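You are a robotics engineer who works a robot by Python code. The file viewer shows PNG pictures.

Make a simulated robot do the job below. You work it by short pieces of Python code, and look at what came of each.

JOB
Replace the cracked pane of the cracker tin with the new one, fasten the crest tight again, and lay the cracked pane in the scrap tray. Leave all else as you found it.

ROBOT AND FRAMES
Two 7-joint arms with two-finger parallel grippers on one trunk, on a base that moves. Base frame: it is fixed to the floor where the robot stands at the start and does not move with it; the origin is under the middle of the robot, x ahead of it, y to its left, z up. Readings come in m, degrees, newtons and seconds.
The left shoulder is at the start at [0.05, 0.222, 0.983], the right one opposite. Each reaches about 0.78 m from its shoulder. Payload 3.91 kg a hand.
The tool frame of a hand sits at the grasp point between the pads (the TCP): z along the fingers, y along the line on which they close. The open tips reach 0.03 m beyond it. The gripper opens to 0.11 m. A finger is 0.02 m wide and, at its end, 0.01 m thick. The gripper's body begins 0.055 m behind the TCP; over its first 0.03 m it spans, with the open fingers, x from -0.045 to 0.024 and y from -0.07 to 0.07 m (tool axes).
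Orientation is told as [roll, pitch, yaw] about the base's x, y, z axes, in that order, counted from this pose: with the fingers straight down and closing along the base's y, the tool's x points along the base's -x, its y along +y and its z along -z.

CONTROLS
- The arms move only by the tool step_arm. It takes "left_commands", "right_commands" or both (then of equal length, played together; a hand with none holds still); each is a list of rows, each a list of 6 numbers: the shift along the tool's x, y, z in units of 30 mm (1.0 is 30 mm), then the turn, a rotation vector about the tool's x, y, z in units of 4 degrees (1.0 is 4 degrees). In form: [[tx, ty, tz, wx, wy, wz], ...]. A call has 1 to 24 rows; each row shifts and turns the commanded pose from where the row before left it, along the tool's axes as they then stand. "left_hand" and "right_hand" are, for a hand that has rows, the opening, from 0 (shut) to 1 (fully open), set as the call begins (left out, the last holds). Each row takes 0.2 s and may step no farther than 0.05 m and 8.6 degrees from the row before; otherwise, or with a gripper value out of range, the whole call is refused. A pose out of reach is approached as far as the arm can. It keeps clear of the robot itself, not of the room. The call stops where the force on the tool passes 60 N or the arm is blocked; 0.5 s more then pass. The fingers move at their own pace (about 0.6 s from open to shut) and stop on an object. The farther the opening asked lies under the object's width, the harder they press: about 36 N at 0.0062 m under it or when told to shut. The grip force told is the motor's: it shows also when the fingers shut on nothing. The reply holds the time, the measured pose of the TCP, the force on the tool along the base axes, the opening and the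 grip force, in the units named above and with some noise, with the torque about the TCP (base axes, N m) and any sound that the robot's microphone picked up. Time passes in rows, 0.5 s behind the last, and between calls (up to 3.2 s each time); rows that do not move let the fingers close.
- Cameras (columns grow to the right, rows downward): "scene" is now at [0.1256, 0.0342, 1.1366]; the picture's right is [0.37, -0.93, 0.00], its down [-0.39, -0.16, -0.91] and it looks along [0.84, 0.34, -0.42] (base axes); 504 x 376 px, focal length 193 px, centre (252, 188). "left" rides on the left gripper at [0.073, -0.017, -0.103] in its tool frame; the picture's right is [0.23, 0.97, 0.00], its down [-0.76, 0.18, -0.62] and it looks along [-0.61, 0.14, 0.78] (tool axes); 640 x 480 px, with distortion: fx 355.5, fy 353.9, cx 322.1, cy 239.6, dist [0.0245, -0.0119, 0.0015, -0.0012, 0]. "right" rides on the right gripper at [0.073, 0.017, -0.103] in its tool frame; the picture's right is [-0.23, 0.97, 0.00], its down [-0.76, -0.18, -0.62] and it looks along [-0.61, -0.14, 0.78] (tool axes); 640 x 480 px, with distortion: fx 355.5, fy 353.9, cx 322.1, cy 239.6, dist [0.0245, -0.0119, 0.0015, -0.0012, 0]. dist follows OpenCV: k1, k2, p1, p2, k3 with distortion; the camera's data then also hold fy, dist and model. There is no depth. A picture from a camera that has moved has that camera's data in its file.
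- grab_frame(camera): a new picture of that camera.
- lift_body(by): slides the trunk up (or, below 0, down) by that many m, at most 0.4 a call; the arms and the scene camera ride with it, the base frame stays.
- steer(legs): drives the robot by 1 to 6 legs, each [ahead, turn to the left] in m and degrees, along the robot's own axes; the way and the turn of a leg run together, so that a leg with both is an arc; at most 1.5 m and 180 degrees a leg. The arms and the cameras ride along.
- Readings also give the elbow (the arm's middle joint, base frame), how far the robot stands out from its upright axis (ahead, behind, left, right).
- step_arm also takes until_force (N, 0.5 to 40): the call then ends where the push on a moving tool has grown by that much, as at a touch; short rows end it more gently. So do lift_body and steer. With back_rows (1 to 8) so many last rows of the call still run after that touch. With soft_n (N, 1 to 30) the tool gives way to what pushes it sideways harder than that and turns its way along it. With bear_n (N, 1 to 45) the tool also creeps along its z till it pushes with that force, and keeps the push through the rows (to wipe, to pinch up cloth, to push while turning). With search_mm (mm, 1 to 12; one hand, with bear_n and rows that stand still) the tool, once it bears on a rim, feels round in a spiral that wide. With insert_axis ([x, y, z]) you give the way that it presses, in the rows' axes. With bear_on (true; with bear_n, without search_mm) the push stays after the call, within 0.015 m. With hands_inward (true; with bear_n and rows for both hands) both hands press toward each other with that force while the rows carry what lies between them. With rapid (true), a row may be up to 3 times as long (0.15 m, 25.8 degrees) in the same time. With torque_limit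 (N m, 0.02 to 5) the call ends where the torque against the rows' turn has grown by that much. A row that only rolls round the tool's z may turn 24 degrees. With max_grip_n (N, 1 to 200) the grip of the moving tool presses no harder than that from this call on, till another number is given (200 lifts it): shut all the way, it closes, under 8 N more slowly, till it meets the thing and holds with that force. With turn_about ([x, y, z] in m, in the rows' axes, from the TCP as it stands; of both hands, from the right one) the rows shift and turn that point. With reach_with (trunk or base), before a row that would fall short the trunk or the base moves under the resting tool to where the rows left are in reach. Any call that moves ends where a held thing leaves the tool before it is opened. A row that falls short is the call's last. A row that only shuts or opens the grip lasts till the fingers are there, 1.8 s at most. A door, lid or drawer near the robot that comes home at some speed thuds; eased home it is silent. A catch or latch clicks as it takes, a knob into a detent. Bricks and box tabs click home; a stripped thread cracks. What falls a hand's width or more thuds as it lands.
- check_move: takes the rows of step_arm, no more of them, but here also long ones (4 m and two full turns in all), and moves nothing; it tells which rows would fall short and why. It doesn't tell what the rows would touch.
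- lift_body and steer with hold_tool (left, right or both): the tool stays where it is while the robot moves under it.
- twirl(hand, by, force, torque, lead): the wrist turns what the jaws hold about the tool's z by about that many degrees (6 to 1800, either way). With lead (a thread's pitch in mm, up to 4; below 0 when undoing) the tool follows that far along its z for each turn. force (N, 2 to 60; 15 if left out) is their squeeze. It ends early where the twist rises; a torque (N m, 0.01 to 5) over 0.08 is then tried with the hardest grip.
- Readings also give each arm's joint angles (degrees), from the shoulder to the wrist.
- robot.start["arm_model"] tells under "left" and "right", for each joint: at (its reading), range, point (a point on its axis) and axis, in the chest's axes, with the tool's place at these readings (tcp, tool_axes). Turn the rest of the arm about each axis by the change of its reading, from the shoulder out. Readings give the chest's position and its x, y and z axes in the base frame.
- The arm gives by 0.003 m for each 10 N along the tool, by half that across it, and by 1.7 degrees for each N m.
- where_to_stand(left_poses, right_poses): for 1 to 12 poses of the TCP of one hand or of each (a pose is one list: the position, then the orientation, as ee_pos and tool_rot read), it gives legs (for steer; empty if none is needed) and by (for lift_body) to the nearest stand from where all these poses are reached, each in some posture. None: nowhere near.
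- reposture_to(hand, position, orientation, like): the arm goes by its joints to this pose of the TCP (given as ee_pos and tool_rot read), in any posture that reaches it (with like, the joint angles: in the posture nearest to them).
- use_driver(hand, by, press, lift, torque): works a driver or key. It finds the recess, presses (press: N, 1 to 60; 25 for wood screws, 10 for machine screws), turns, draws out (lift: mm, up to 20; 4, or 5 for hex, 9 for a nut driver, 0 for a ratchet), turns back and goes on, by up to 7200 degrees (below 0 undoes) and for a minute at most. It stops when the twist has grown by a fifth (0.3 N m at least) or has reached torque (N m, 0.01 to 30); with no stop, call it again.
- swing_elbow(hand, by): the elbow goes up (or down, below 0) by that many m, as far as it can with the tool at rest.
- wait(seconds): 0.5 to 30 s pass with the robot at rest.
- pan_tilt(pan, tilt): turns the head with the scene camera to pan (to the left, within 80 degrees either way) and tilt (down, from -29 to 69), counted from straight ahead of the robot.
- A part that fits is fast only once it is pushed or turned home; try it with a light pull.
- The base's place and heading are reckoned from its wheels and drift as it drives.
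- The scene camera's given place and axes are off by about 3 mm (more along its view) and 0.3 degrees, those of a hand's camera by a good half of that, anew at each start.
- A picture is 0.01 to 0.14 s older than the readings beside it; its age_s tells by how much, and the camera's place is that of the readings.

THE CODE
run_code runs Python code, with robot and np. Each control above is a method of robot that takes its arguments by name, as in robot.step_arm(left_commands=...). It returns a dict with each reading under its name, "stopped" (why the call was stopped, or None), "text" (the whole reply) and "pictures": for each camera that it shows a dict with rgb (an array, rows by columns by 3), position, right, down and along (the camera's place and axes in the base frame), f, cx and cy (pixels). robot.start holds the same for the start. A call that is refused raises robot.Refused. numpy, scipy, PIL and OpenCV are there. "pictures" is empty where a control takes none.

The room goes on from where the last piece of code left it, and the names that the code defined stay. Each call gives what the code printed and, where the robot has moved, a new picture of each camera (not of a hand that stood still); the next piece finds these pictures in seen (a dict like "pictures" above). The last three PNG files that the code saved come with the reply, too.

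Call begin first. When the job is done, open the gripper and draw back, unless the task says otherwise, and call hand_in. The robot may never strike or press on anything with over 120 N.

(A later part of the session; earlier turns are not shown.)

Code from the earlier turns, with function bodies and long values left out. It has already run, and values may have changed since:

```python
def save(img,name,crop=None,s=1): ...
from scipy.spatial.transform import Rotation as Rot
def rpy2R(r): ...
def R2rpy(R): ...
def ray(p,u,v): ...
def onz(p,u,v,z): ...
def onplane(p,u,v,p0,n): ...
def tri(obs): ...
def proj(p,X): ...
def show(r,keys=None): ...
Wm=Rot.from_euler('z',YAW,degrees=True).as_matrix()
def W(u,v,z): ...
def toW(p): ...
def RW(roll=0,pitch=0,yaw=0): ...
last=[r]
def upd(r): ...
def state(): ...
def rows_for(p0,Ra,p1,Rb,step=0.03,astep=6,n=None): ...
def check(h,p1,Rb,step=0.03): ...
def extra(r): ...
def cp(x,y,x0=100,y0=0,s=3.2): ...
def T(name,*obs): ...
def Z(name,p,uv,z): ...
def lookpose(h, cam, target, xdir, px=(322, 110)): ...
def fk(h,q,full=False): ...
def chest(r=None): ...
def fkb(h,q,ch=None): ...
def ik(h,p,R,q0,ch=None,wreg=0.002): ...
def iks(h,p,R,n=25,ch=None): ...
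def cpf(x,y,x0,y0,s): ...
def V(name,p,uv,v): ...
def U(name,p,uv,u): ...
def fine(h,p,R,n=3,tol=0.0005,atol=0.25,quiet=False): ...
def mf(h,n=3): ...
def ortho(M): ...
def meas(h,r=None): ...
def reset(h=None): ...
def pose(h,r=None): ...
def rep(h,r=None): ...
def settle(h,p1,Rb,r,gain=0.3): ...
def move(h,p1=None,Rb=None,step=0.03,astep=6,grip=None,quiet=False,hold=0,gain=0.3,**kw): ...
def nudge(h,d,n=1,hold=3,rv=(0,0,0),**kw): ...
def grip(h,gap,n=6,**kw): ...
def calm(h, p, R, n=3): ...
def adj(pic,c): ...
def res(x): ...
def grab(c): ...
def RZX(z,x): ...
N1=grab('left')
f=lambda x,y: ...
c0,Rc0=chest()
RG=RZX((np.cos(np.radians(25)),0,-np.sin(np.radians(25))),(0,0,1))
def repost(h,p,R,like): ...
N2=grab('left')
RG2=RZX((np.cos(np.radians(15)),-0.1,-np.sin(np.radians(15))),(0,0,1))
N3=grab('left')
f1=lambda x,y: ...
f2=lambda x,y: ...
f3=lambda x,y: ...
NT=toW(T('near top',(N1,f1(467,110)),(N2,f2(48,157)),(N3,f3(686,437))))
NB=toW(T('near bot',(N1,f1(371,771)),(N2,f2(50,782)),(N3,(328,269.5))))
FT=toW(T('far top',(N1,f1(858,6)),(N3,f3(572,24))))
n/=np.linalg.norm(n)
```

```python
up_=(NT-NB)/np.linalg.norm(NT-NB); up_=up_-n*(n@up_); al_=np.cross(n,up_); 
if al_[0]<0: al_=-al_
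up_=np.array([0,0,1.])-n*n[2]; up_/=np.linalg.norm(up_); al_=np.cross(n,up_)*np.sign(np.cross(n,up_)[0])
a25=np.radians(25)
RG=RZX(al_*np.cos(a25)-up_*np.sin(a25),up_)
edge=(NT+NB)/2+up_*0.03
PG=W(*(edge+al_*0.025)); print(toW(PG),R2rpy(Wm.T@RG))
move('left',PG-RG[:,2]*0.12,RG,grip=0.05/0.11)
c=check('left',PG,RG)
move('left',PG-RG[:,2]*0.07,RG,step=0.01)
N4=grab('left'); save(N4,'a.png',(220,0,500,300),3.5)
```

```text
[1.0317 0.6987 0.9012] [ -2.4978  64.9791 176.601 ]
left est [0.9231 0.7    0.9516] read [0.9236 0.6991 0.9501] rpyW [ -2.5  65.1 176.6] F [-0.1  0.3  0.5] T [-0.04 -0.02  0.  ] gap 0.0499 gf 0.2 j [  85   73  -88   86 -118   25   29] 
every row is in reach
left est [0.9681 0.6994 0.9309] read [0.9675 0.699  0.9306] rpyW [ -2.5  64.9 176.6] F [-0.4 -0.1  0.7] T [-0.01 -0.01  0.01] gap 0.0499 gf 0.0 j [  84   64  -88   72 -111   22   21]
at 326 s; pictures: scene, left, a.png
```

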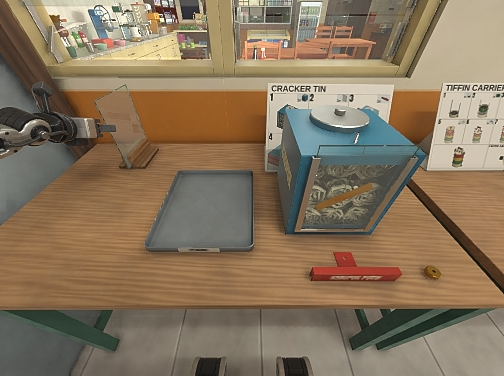

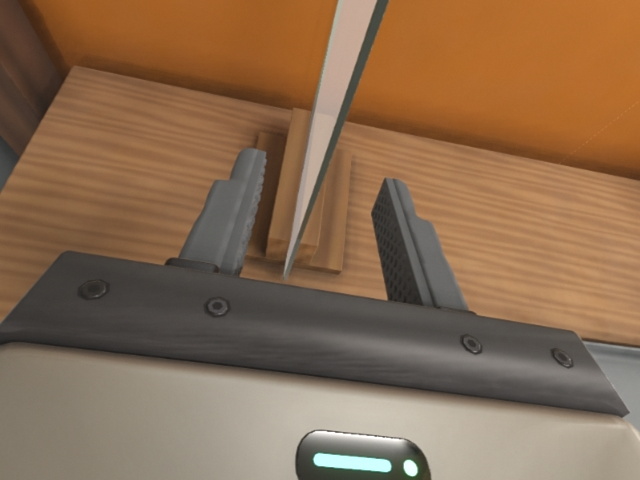

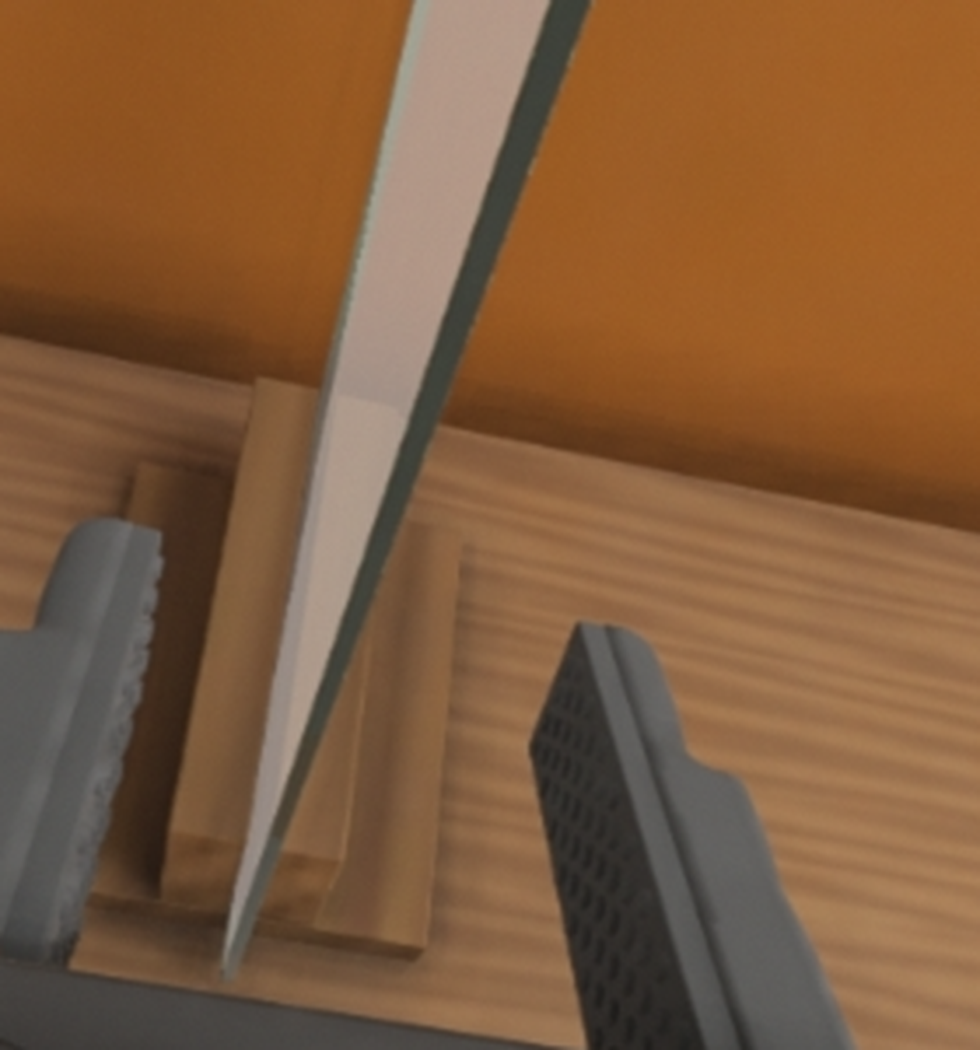

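```python
f=lambda x,y:cp(x,y,220,0,3.5)
def toT(h,Xw): p,R=pose(h); return R.T@(W(*Xw)-p)
for xy in [(570,0),(405,470),(228,978)]: print(toT('left',U('near edge',N4,f(*xy),1.0065)))
for xy in [(420,0),(330,380)]: print(toT('left',U('far edge',N4,f(*xy),1.180)))
p,R=pose('left')
for xy in [(161,532),(580,624)]: print('tip',R.T@(onplane(N4,*f(*xy),p+R[:,2]*0.03,R[:,2])-p))
move('left',PG,RG,step=0.005,until_force=4)
N5=grab('left'); save(N5,'a.png',(220,0,500,300),3.5)
```

```text
near edge [1.0065 0.697  0.9867]
[0.0669 0.0006 0.0111]
near edge [1.0065 0.698  0.9345]
[0.0195 0.0005 0.0333]
near edge [1.0065 0.7012 0.756 ]
[-0.1422  0.0007  0.1089]
far edge [1.18   0.695  0.8868]
[0.0499 0.0011 0.2106]
far edge [1.18   0.6962 0.7812]
[-0.0457  0.0018  0.2554]
tip [ 0.0073 -0.0252  0.03  ]
tip [0.007  0.0255 0.03  ]
left est [1.0316 0.6988 0.9011] read [1.0315 0.6995 0.9011] rpyW [ -2.5  65.  176.6] F [ 0.  -0.4  0.6] T [-0.   -0.02  0.02] gap 0.0499 gf 0.1 j [ 79  47 -83  45 -87  19  -9]
at 330 s; pictures: scene, left, a.png
```

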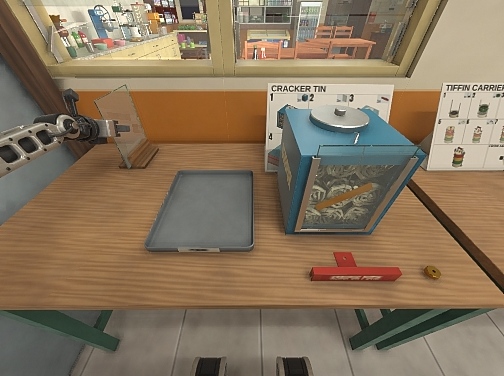

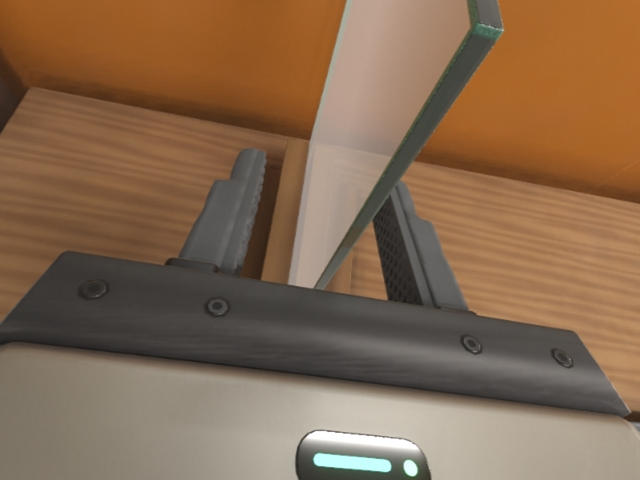

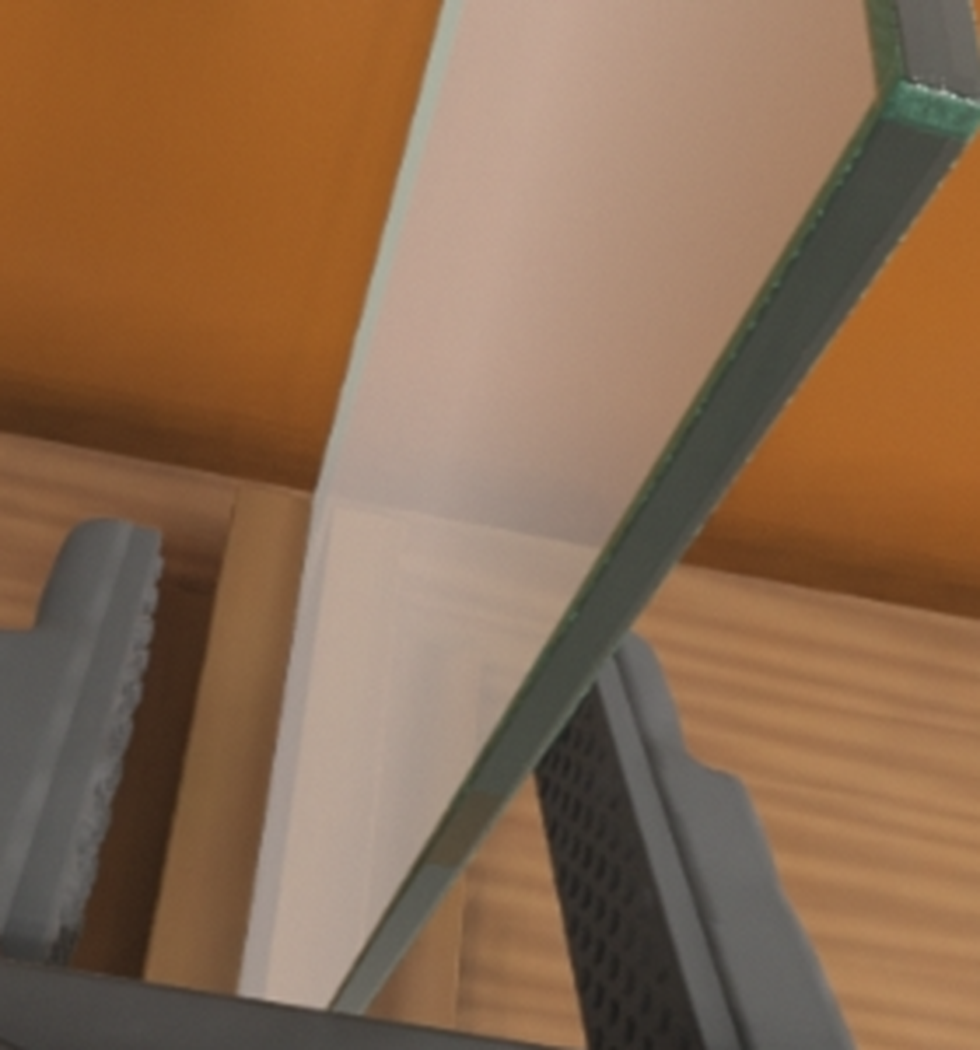

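```python
nudge('left',(0,-0.0007,0),hold=1)
grip('left',0.009,n=4)
grip('left',0,n=8,max_grip_n=36)
for dz in (0.002,0.004,0.014):
    F=nudge('left',up_*dz,n=3,until_force=7)
    if last[0]['stopped']: break
N6=grab('left'); save(N6,'a.png',(220,0,520,300),3.3)
```

```text
left est [1.0316 0.6981 0.9011] read [1.0312 0.6971 0.9004] rpyW [ -2.5  65.  176.6] F [ 0.8 -0.1  0.5] T [ 0.01 -0.02  0.01] gap 0.0499 gf 0.0 j [ 79  47 -83  45 -88  19  -8] 
left est [1.0316 0.6981 0.9011] read [1.0314 0.698  0.9005] rpyW [ -2.5  65.  176.6] F [-0.2  0.   0.1] T [-0.   -0.02 -0.03] gap 0.0101 gf 0.0 j [ 79  47 -83  45 -88  19  -8] 
left est [1.0316 0.6981 0.9011] read [1.0313 0.6975 0.9004] rpyW [ -2.5  65.  176.6] F [1.  0.4 0.1] T [ 0.    0.01 -0.16] gap 0.0027 gf 35.7 j [ 79  47 -83  45 -87  19  -9] 
left est [1.0316 0.6981 0.9031] read [1.0308 0.6973 0.9017] rpyW [ -2.5  65.  176.6] F [ 0.7 -0.5 -3. ] T [-0.11  0.14 -0.11] gap 0.0027 gf 35.8 j [ 79  47 -83  45 -87  20  -9] 
left est [1.0316 0.698  0.9071] read [1.0315 0.6973 0.9055] rpyW [ -2.5  65.  176.6] F [-0.2 -0.3 -3.2] T [-0.07  0.2  -0.02] gap 0.0027 gf 36.2 j [ 80  47 -83  46 -89  20  -7] 
left est [1.0316 0.6977 0.9211] read [1.0311 0.6977 0.9202] rpyW [ -2.5  65.  176.6] F [-0.1 -0.2 -3.4] T [-0.02  0.19 -0.02] gap 0.0027 gf 36.1 j [ 82  48 -84  47 -90  21  -5]
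at 338 s; pictures: scene, left, a.png
```

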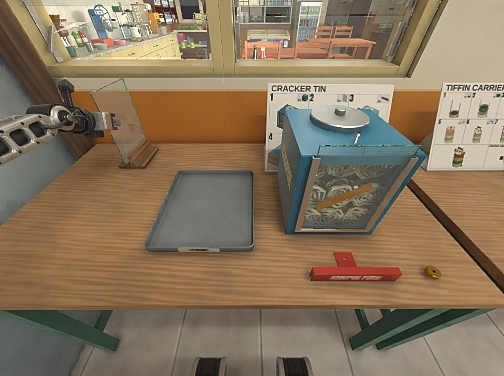

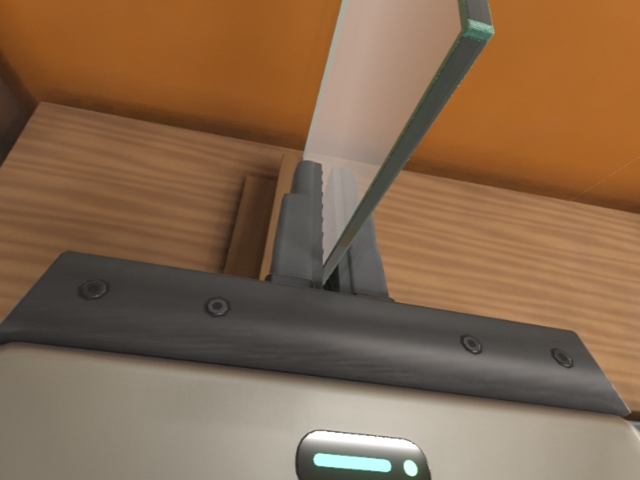

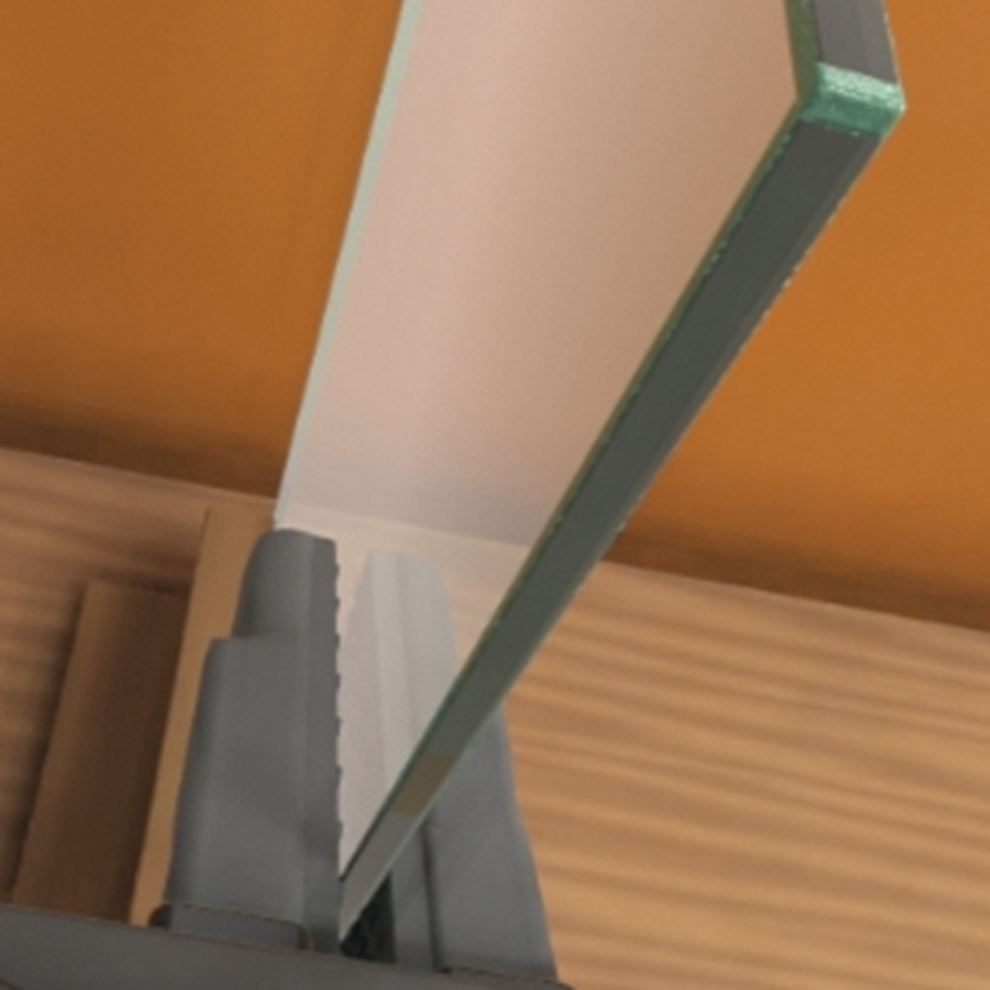

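```python
F=nudge('left',up_*0.055,n=12,until_force=5)
p,R=pose('left')
move('left',W(0.90,0.66,0.99),R,step=0.012)
N7=grab('left'); save(N7,'a.png',(220,0,520,300),3.3)
chH=(c0,Rc0)
def RT(tilt): return RZX((0,-np.sin(np.radians(tilt)),-np.cos(np.radians(tilt))),(0,1,0))
print('right top'); o=iks('right',W(0.722,0.039,1.265),RW(0,0,-90),n=8,ch=chH)
for t in (15,25,35):
    print('left top',t); o=iks('left',W(0.722,0.039+0.03*np.sin(np.radians(t)),1.275),RT(t),n=8,ch=chH)
    print('left low',t); o=iks('left',W(0.722,0.039+0.03*np.sin(np.radians(t)),1.02),RT(t),n=8,ch=chH)
```

```text
left est [1.0316 0.6967 0.9761] read [1.0311 0.696  0.9737] rpyW [ -2.5  65.  176.6] F [ 0.2  0.1 -3.2] T [-0.01  0.15  0.  ] gap 0.0027 gf 35.5 j [ 86  48 -82  48 -93  28  -4] 
left est [0.9001 0.6599 0.9894] read [0.8996 0.6596 0.9874] rpyW [ -2.4  65.  176.7] F [-0.9  0.8 -3.9] T [ 0.01  0.17 -0.01] gap 0.0027 gf 35.7 j [  84   75  -80   97 -126   36   38] 
right top
9 [126.  44. -97.  95. -62. 106. -37.] elbow [ 0.54 -0.17  1.37]
3 [-31. 144.  50.  95. 134. -90. 132.] elbow [ 0.5  -0.14  1.44]
3 [-31. 144.  49.  95. -46.  89. -49.] elbow [ 0.5  -0.14  1.45]
3 [-31. 144.  49.  95. 134. -89. 131.] elbow [ 0.5  -0.14  1.45]
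3 [116.  44. -84.  95. -68. 112. -34.] elbow [ 0.56 -0.17  1.34]
left top 15
3 [121. -20. -89.  42. -57.  90. 157.] elbow [0.59 0.35 1.38]
3 [121. -20. -89.  42. -57.  90. 157.] elbow [0.59 0.35 1.38]
3 [122. -20. -91.  42. -54.  89. 156.] elbow [0.59 0.35 1.38]
3 [120. -20. -87.  42. 121. -91. -22.] elbow [0.59 0.35 1.37]
left low 15
7 [  96.  -16. -106.   63.  107.  -63.  -14.] elbow [0.64 0.37 1.26]
3 [  63.  -20.  -60.   63. -128.   95.  160.] elbow [0.61 0.35 1.12]
left top 25
4 [ 98. -19. -50.  56. -99. 101. 165.] elbow [0.63 0.35 1.29]
3 [ 143.  -20. -133.   56.    2.   67.  136.] elbow [0.53 0.35 1.45]
3 [  97.  -20.  -47.   56.   78. -102.  -15.] elbow [0.63 0.35 1.28]
3 [  97.  -20.  -47.   56. -102.  102.  165.] elbow [0.63 0.35 1.28]
left low 25
4 [  51.  -19.  -47.   73. -139.   96.  153.] elbow [0.58 0.35 1.07]
3 [ 116.  -20. -134.   73.  -24.   33.  143.] elbow [0.61 0.35 1.35]
left top 35
4 [  90.  -14.  -46.   67. -101.   96.  168.] elbow [0.64 0.38 1.25]
4 [  91.  -14.  -48.   67. -100.   95.  168.] elbow [0.64 0.38 1.26]
3 [ 151.  -20. -144.   67.   28.   57.  119.] elbow [0.51 0.35 1.47]
3 [  85.  -20.  -36.   67.   67. -103.  -14.] elbow [0.64 0.35 1.23]
left low 35
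8 [  46.  -15.  -45.   80. -135.   89.  151.] elbow [0.57 0.38 1.05]
3 [ 120.  -20. -142.   80.   15.   22.  109.] elbow [0.61 0.35 1.36]
at 346 s; pictures: scene, left, a.png
```

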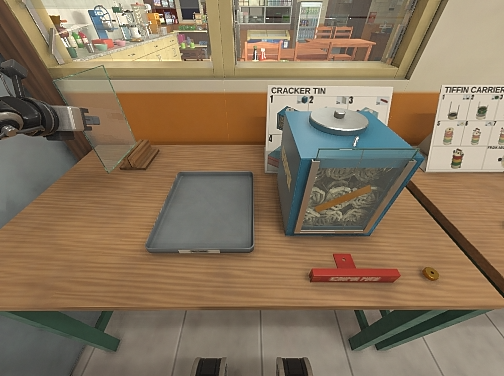

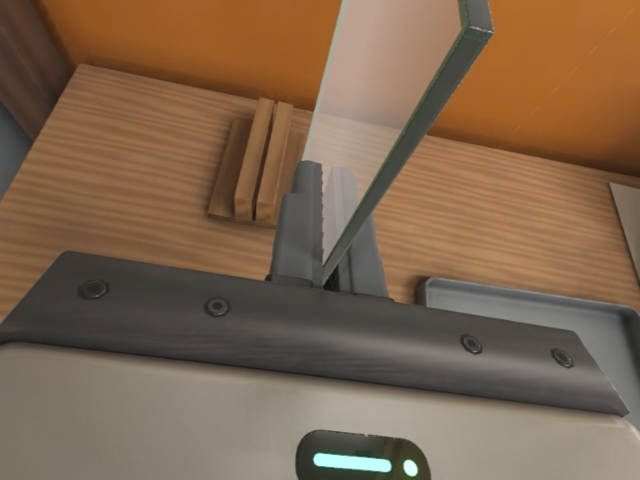

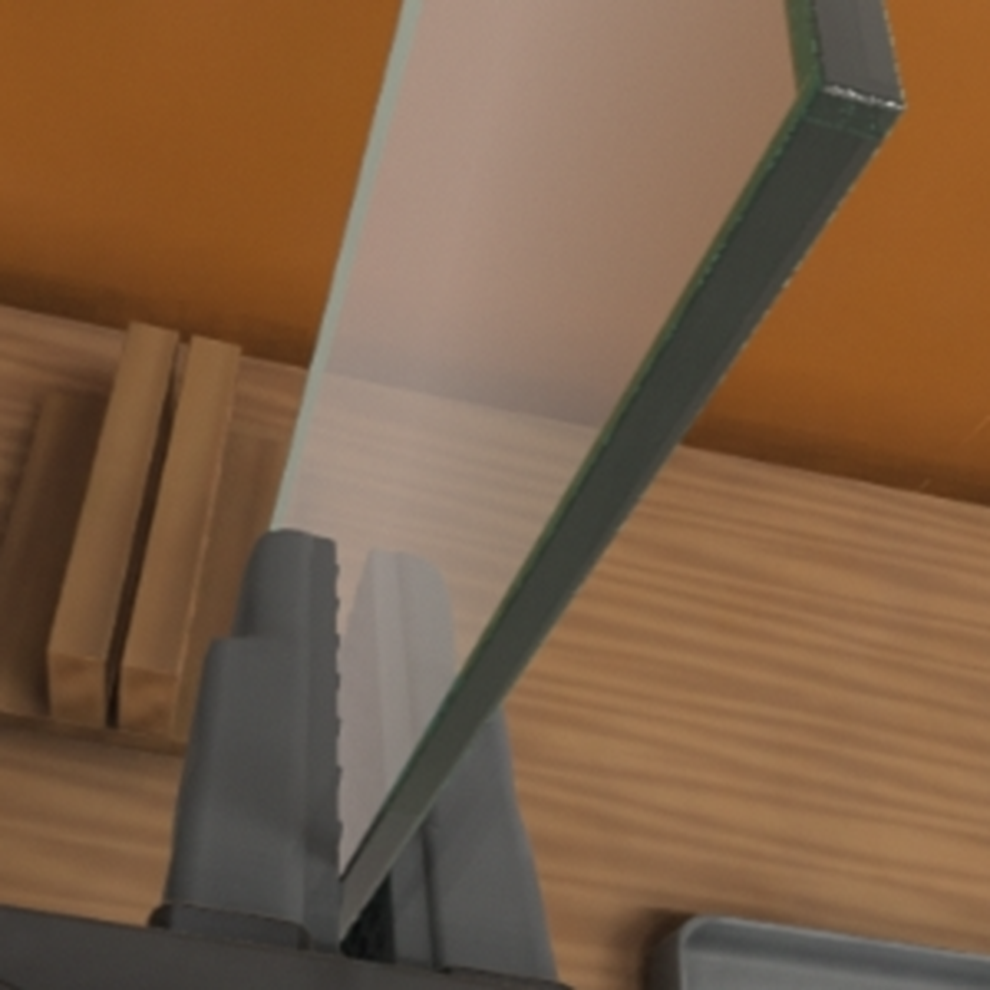

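```python
r=upd(robot.lift_body(by=0.19)); show(r,['robot','stands','chest pos','trunk']); reset(); rep('left'); rep('right')
c1,Rc1=chest()
for ang in (-15,):
    chT=(c1,Rot.from_euler('z',ang,degrees=True).as_matrix()@Rc1)
    print('right top'); o=iks('right',W(0.722,0.039,1.265),RW(0,0,-90),n=6,ch=chT)
    print('right nut park'); o=iks('right',W(0.62,-0.16,0.778),RW(0,0,0),n=6,ch=chT)
    print('right crest park'); o=iks('right',W(0.612,0.02,0.783),RW(0,0,-90),n=6,ch=chT)
    print('right ho'); o=iks('right',W(0.68,0.28,1.16),RW(0,0,-90),n=6,ch=chT)
    for t in (0,15,25):
        print('left top',t); o=iks('left',W(0.722,0.039+0.03*np.sin(np.radians(t)),1.275),RT(t),n=8,ch=chT)
        print('left low',t); o=iks('left',W(0.722,0.039+0.03*np.sin(np.radians(t)),1.02),RT(t),n=8,ch=chT)
```

```text
stopped: None
  trunk travel left (down, up) [-0.482, 0.0]
  robot x, y, heading [0.25, 0.3021, 11.8]
  stands out [0.622, 0.293, 0.565, 0.57]
  chest position [0.2511, 0.3045, 1.2375]
left est [0.9003 0.66   1.1715] read [0.8997 0.6603 1.1709] rpyW [ -2.6  64.9 176.5] F [ 1.7 -0.3 -4. ] T [-0.03  0.2  -0.01] gap 0.0027 gf 35.8 j [  84   75  -81   97 -125   36   37] 
     right hand out of reach, approached as far as the arm can : row 1
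right est [ 0.6281 -0.155   1.2681] read [ 0.6279 -0.1552  1.2685] rpyW [ -0.2   0.3 -85.3] F [-0.2  0.8 -0.3] T [ 0.02 -0.    0.  ] gap 0.1101 gf 0.0 j [ 169   74 -137  104  -64  115  -67] 
     right hand out of reach, approached as far as the arm can : row 1
right top
26 [ 138.   18. -121.   79.  136.  -89.  123.] elbow [ 0.47 -0.11  1.44]
right nut park
4 [  86.   42. -143.   86.   91.  -34.   30.] elbow [ 0.47 -0.22  1.21]
3 [ 82. -20. 135.  86. -83. -42. -88.] elbow [0.59 0.03 1.18]
3 [ 87. -15. 144.  86. -90. -35. -88.] elbow [0.6 0.  1.2]
3 [  10.   20.   -6.   86. -159.   94.  169.] elbow [ 0.34 -0.1   0.97]
3 [  10.   19.   -4.   86. -161.   95.  167.] elbow [ 0.34 -0.09  0.96]
right crest park
18 [  9.  16. -33.  99.  19. -97. 109.] elbow [ 0.34 -0.07  0.95]
15 [  74.   30. -124.   99.   65.  -53.  157.] elbow [ 0.51 -0.18  1.15]
3 [  -1.  -20.    2.   99.  160.   97. -110.] elbow [0.34 0.11 0.96]
right ho
3 [  90.  -13.  -68.   80.   85. -112.  166.] elbow [0.6  0.02 1.24]
left top 0
3 [ 137.  -20. -135.   43.  -18.   93.  150.] elbow [0.57 0.28 1.43]
3 [ 113.  -14.  -75.   43.  100. -112.  -13.] elbow [0.64 0.29 1.35]
3 [113. -14. -75.  43. -80. 112. 167.] elbow [0.64 0.29 1.35]
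left low 0
15 [ 101.   -8. -111.   67.  109.  -74.   -5.] elbow [0.68 0.31 1.28]
3 [  62.  -13.  -54.   67. -135.  112.  166.] elbow [0.64 0.3  1.12]
left top 15
3 [ 149.  -14. -144.   65.    1.   71.  141.] elbow [0.55 0.33 1.48]
3 [124.   1. -97.  65. -54.  84. 169.] elbow [0.65 0.37 1.4 ]
3 [  97.   -6.  -52.   65.   81. -112.   -4.] elbow [0.68 0.33 1.29]
left low 15
5 [  49.  -10.  -41.   82. -145.  110.  161.] elbow [0.62 0.32 1.06]
3 [ 124.  -14. -144.   82.  -21.   34.  151.] elbow [0.63 0.3  1.38]
left top 25
3 [ 127.    9. -101.   76.  -49.   70.  169.] elbow [0.65 0.41 1.41]
3 [ 152.   -8. -144.   76.    7.   58.  136.] elbow [0.55 0.36 1.49]
3 [  88.   -5.  -40.   76.   72. -112.   -3.] elbow [0.69 0.33 1.24]
left low 25
12 [  44.   -6.  -39.   90. -142.  103.  160.] elbow [0.61 0.35 1.04]
3 [ 124.   -8. -144.   90.  -16.   22.  144.] elbow [0.64 0.33 1.39]
at 349 s; pictures: scene, right, left
```

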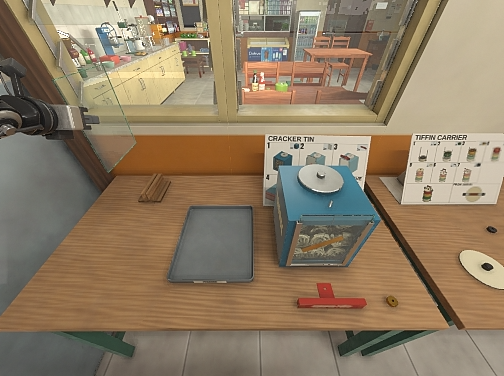

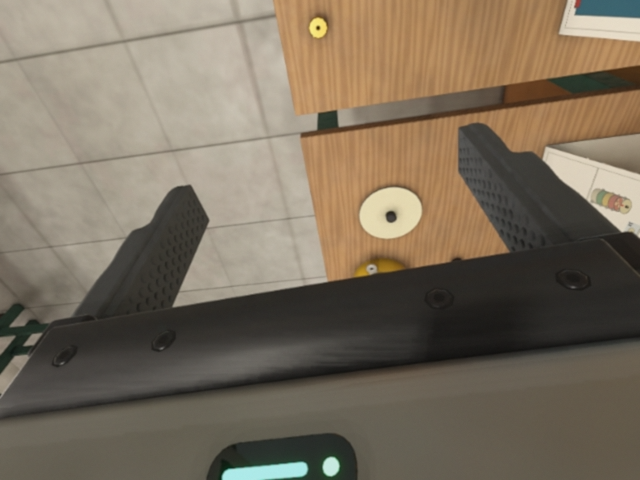

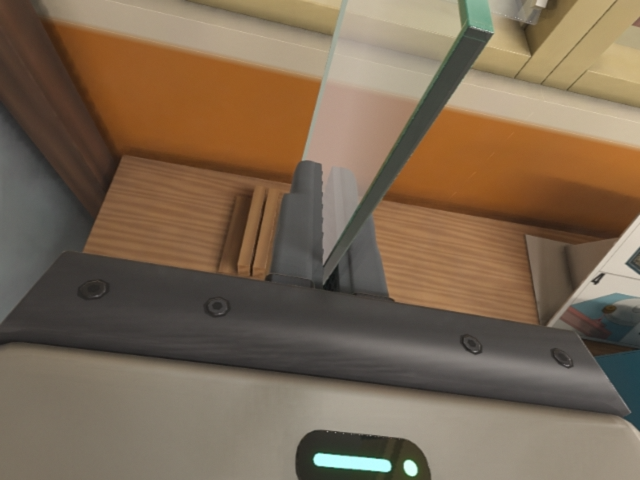

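```python
repost('right',W(0.66,-0.06,1.20),RW(0,0,-90),[100,60,-75,110,-80,108,-30])
# pane frame in the left tool
pL,RL=PG+W(0,-0.0007,0),RG
Rp=Wm@np.stack([al_,np.cross(up_,al_),up_],1)   # pane axes: along (away from left hand), normal, up
PANE_L=(RL.T@(W(*(NT+al_*0.087))-pL),RL.T@Rp); print(PANE_L)
Rp_h=Wm@np.stack([[0,-1,0],[1,0,0],[0,0,1]],1).astype(float)
top_h=W(0.68,0.28,1.12)
RH=Rp_h@PANE_L[1].T; PH=top_h-RH@PANE_L[0]; print(toW(PH),R2rpy(Wm.T@RH))
p,R=pose('left')
mid=W(0.78,0.55,1.10); Rmid=Rot.from_euler('z',-35,degrees=True).as_matrix()@R
c=check('left',mid,Rmid)
move('left',mid,Rmid,step=0.012,astep=3)
c=check('left',PH,RH)
o=iks('right',top_h+[0,0,0.013],RW(0,0,-90),n=8)
```

```text
ik [107.  70. -78. 115. -72. 112. -40.] 0.0 0.0
right est [ 0.6602 -0.0599  1.2004] read [ 0.6596 -0.0603  1.2006] rpyW [ -0.1  -0.1 -89.9] F [ 0.7 -0.5  0.2] T [-0.01 -0.03 -0.01] gap 0.1101 gf 0.0 j [110  70 -84 116 -72 110 -41] 
(array([ 0.1071, -0.0007,  0.017 ]), array([[ 0.4226,  0.    ,  0.9063],
       [ 0.    , -1.    ,  0.    ],
       [ 0.9063,  0.    , -0.4226]]))
[0.6793 0.3407 1.0302] [ 0. 65. 90.]
every row is in reach
left est [0.7803 0.5501 1.1004] read [0.7814 0.5502 1.1   ] rpyW [ -2.7  65.  141.5] F [ 0.7  0.5 -4.2] T [ 0.13  0.18 -0.03] gap 0.0027 gf 35.7 j [ 74  90 -86 117 -71  15 -29] 
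every row is in reach
30 [ 119.    7. -106.   97.  -62.   76.   -8.] elbow [0.62 0.   1.38]
23 [103.   9. -89.  97. -77.  92.  -2.] elbow [ 0.65 -0.01  1.31]
at 355 s; pictures: scene, right, left
```

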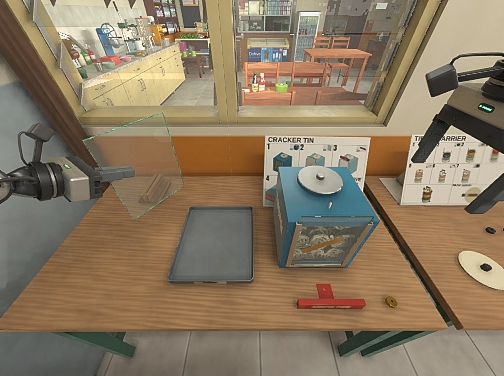

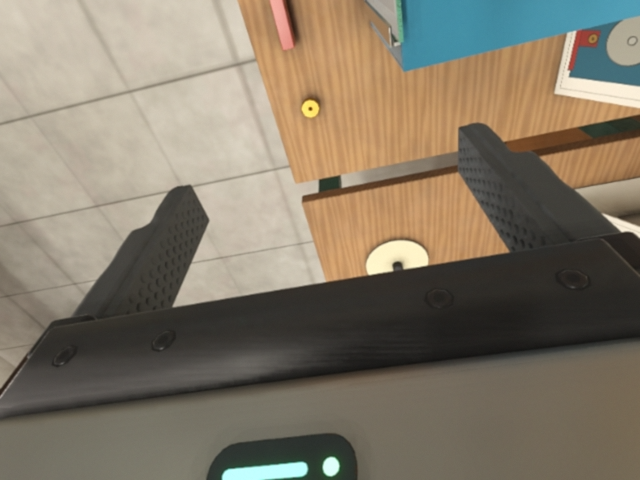

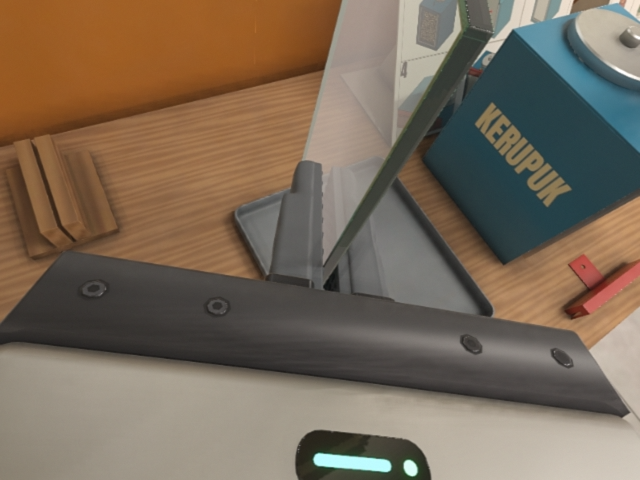

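```python
move('left',PH,RH,step=0.012,astep=3)
calm('left',PH,RH,2)
pf,Rf=lookpose('right',(0.58,-0.03,1.25),(0.68,0.28,1.06),(0,0,1),px=(322,110))
print(toW(pf),R2rpy(Wm.T@Rf)); c=check('right',pf,Rf)
pg,Rg=lookpose('right',(0.56,0.10,1.30),(0.68,0.28,1.06),(-1,0,0),px=(322,110))
print(toW(pg),R2rpy(Wm.T@Rg)); c=check('right',pg,Rg)
SC=grab('scene'); save(SC,'a.png',(130,130,300,310),6)
```

```text
left est [0.6788 0.3407 1.0304] read [0.6771 0.34   1.0301] rpyW [-0.1 65.  89.9] F [-0.1 -0.1 -2.9] T [ 0.21 -0.01 -0.03] gap 0.0027 gf 35.5 j [ 68  64 -90 115 -41  36 -79] 
left est [0.6794 0.3404 1.0301] read [0.679  0.3395 1.0289] rpyW [-0.1 65.  89.9] F [ 0.2 -0.6 -3. ] T [ 0.2  -0.01  0.02] gap 0.0027 gf 36.3 j [ 68  64 -90 115 -41  36 -79] 
[0.5975 0.0548 1.1567] [   4.3519   77.6879 -107.8787]
every row is in reach
[0.6396 0.1519 1.2153] [41.2842 -3.0858 -2.3172]
every row is in reach
at 362 s; pictures: scene, left, a.png
```

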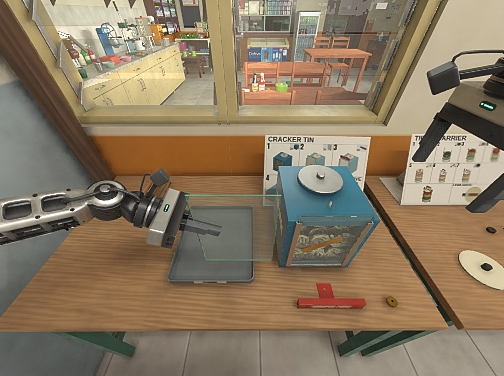

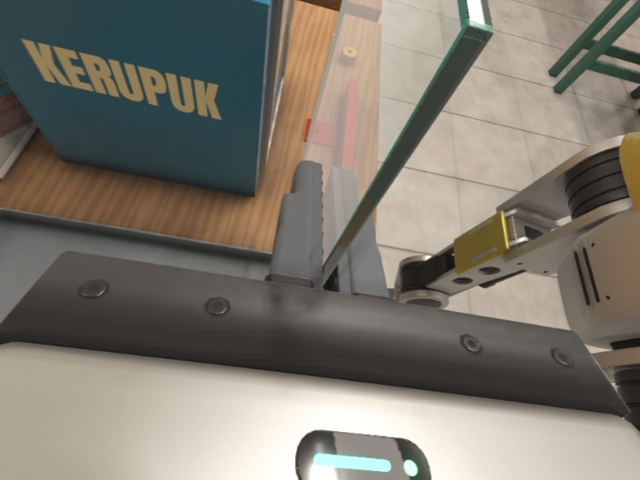

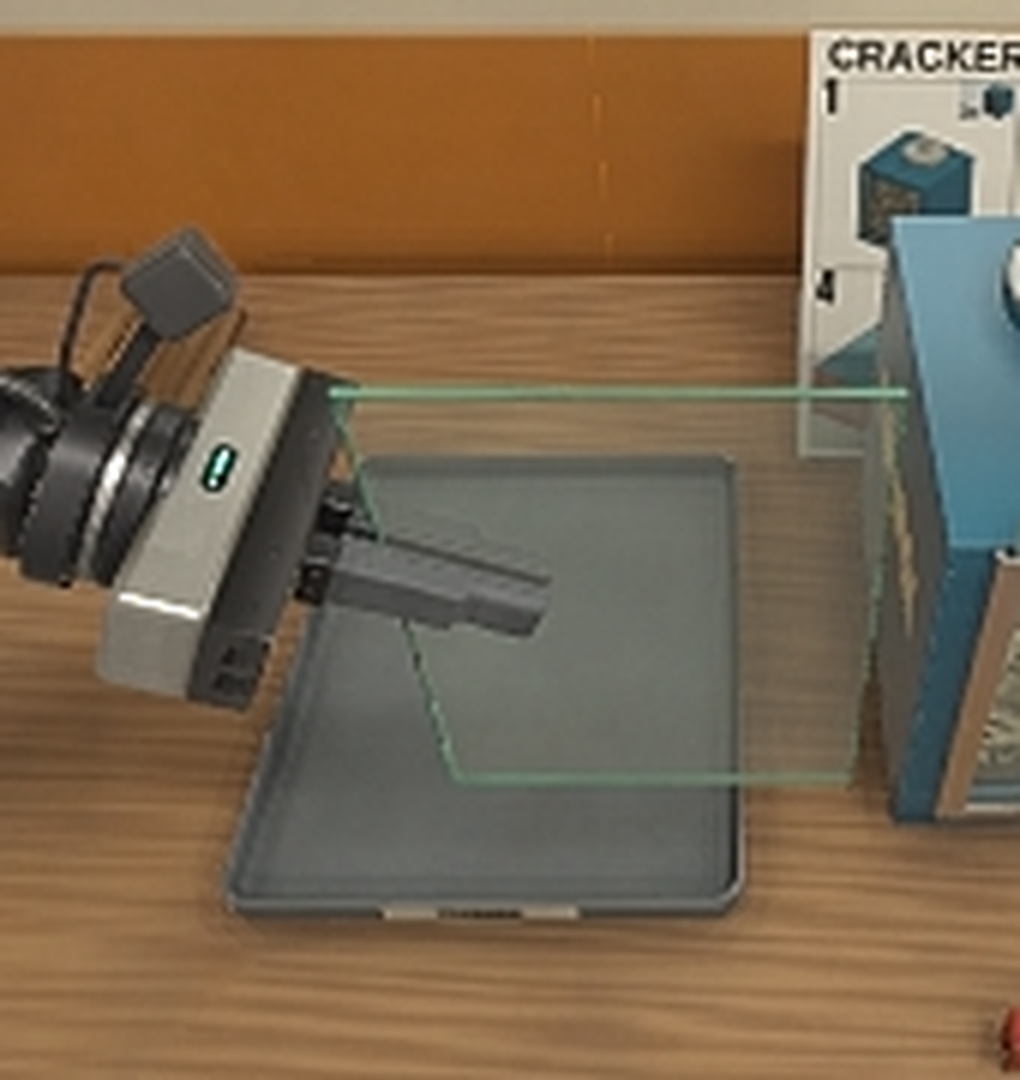

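```python
f=lambda x,y:cp(x,y,130,130,6)
for n_,xy in dict(TL=(331,393),TR=(908,394),BL=(458,778),BR=(850,780)).items(): U(n_,SC,f(*xy),0.68)
move('right',pg,Rg)
H1=grab('right'); save(H1,'a.png',(140,0,520,260),3.6)
move('right',W(0.68,0.25,1.20),RW(0,0,-90),grip=0.04/0.11)
H2=grab('right'); save(H2,'b.png',(220,0,460,300),3.4)
```

```text
TL [0.68   0.3648 1.127 ]
TR [0.68   0.193  1.1263]
BL [0.68   0.364  0.8956]
BR [0.68   0.1947 0.8934]
right est [0.6398 0.1519 1.2149] read [0.6397 0.1513 1.213 ] rpyW [41.2 -3.1 -2.4] F [-0.5  0.5 -0.4] T [ 0.    0.01 -0.01] gap 0.1101 gf 0.1 j [  96   60  -70  128  -63   68 -107] 
right est [0.68   0.2501 1.2001] read [0.6804 0.2507 1.1999] rpyW [  0.    0.1 -90. ] F [ 0.4 -0.4 -0.4] T [-0.   -0.02  0.02] gap 0.04 gf 0.1 j [116  14 -92  96 -64  92  -8]
at 370 s; pictures: scene, right, a.png, b.png
```

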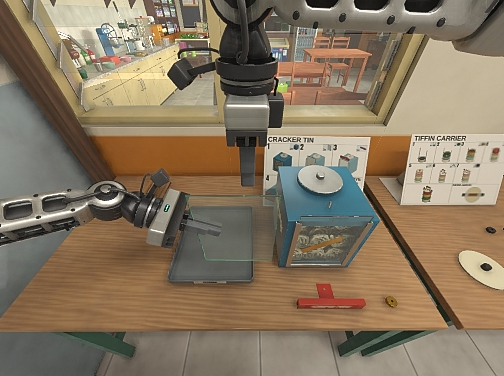

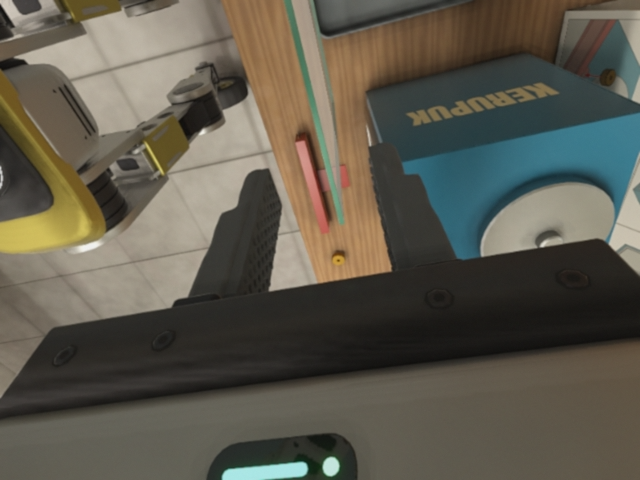

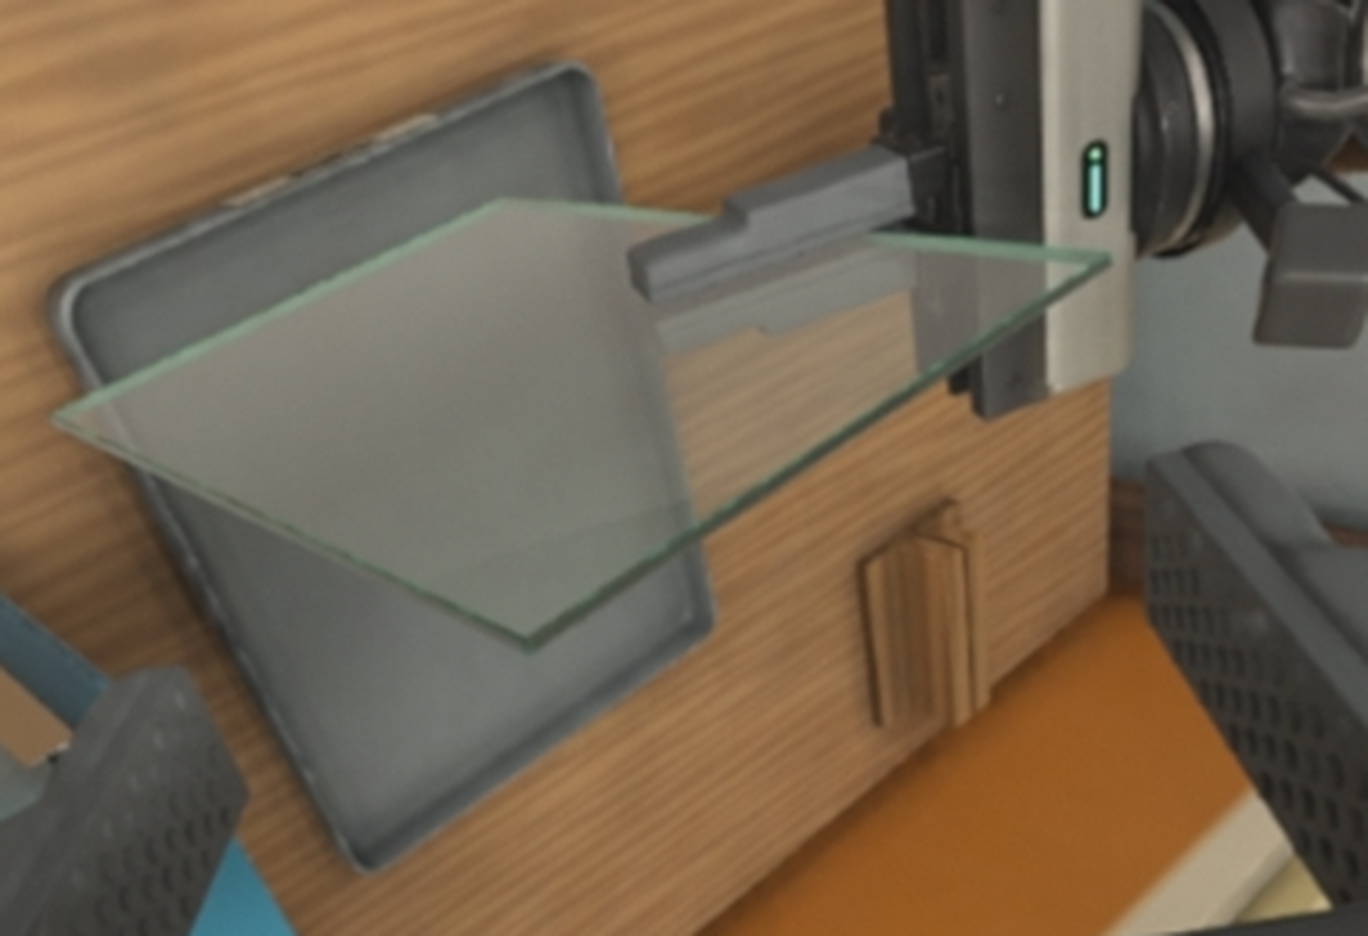

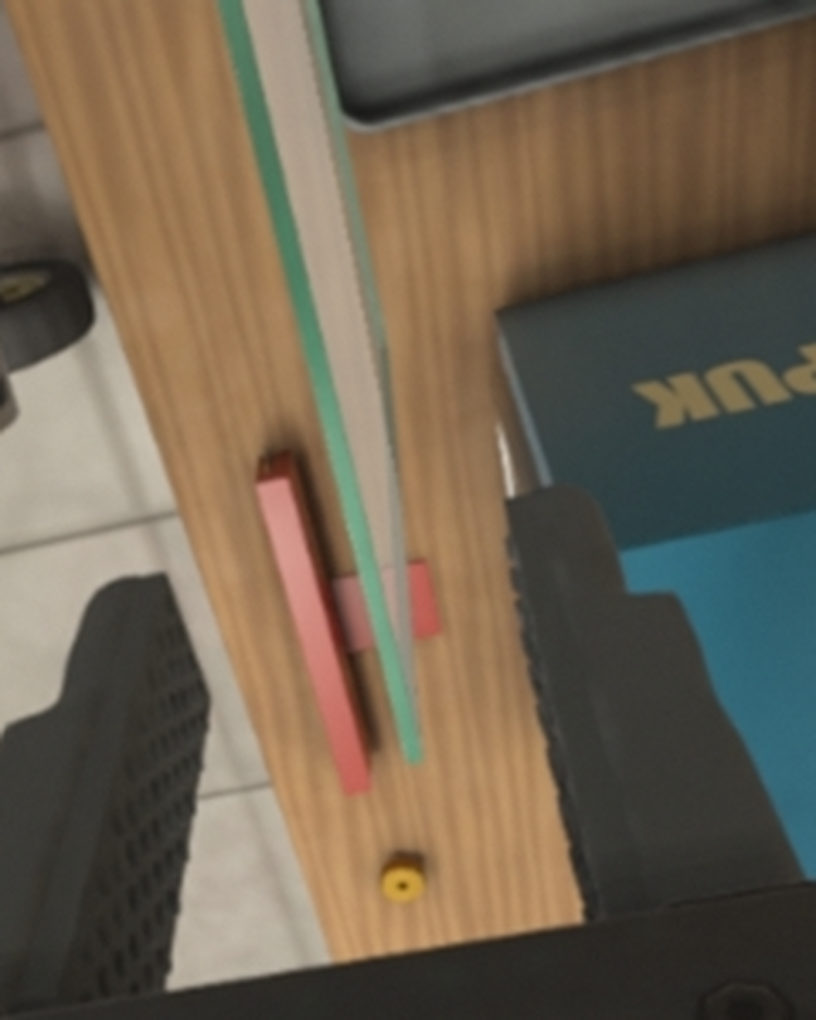

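```python
f1=lambda x,y:cp(x,y,140,0,3.6); f2=lambda x,y:cp(x,y,220,0,3.4)
TR=toW(T('TR',(H1,f1(531,645)),(H2,f2(415,764))))
BR=toW(T('BR',(H1,f1(52,420)),(H2,f2(383,348))))
for xy in [(232,0),(320,380),(415,764)]: Z('top edge',H2,f2(*xy),TR[2])
for xy in [(312,0),(383,348)]: Z('bottom edge',H2,f2(*xy),TR[2]-0.24)
for n_,xy in dict(TL=(1110,260),TR=(531,645),BL=(499,200),BR=(52,420)).items(): U(n_,H1,f1(*xy),TR[0])
for xy in [(164,574),(506,502)]: Z('tips',H2,f2(*xy),1.17)
```

```text
TR [0.6785 0.1906 1.1237] [0.0003, 0.0003]
BR [0.6788 0.1909 0.8806] [0.0014, 0.0014]
top edge [0.6793 0.3115 1.1237]
top edge [0.6785 0.2635 1.1237]
top edge [0.6783 0.1908 1.1237]
bottom edge [0.6787 0.2929 0.8837]
bottom edge [0.6777 0.1926 0.8837]
TL [0.6785 0.3611 1.1259]
TR [0.6785 0.1903 1.1241]
BL [0.6785 0.3609 0.8854]
BR [0.6785 0.1891 0.8857]
tips [0.6586 0.2596 1.17  ]
tips [0.701  0.2593 1.17  ]
at 370 s; pictures: none, as the robot has not moved
```

```python
RHo=RW(0,0,-90.4); PHo=W(0.6789,0.278,1.1367)
move('right',PHo+[0,0,0.035],RHo,step=0.015,grip=0.02/0.11)
move('right',PHo,RHo,step=0.005,until_force=3)
H3=grab('right'); save(H3,'b.png',(220,0,460,300),3.4)
SC=grab('scene'); save(SC,'a.png',(170,150,300,280),7)
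```

```text
right est [0.679  0.278  1.1718] read [0.6791 0.278  1.1727] rpyW [  0.    0.  -90.3] F [-0.2 -0.7  0.6] T [-0.    0.03 -0.03] gap 0.0198 gf 0.0 j [114  10 -94  95 -66  89  -6] 
right est [0.6792 0.2782 1.1369] read [0.6802 0.278  1.1373] rpyW [ -0.    0.1 -90.4] F [ 0.1 -0.6  0.2] T [0.03 0.03 0.05] gap 0.0198 gf 0.0 j [111  10 -96  97 -70  85  -4]
at 373 s; pictures: scene, right, b.png, a.png
```

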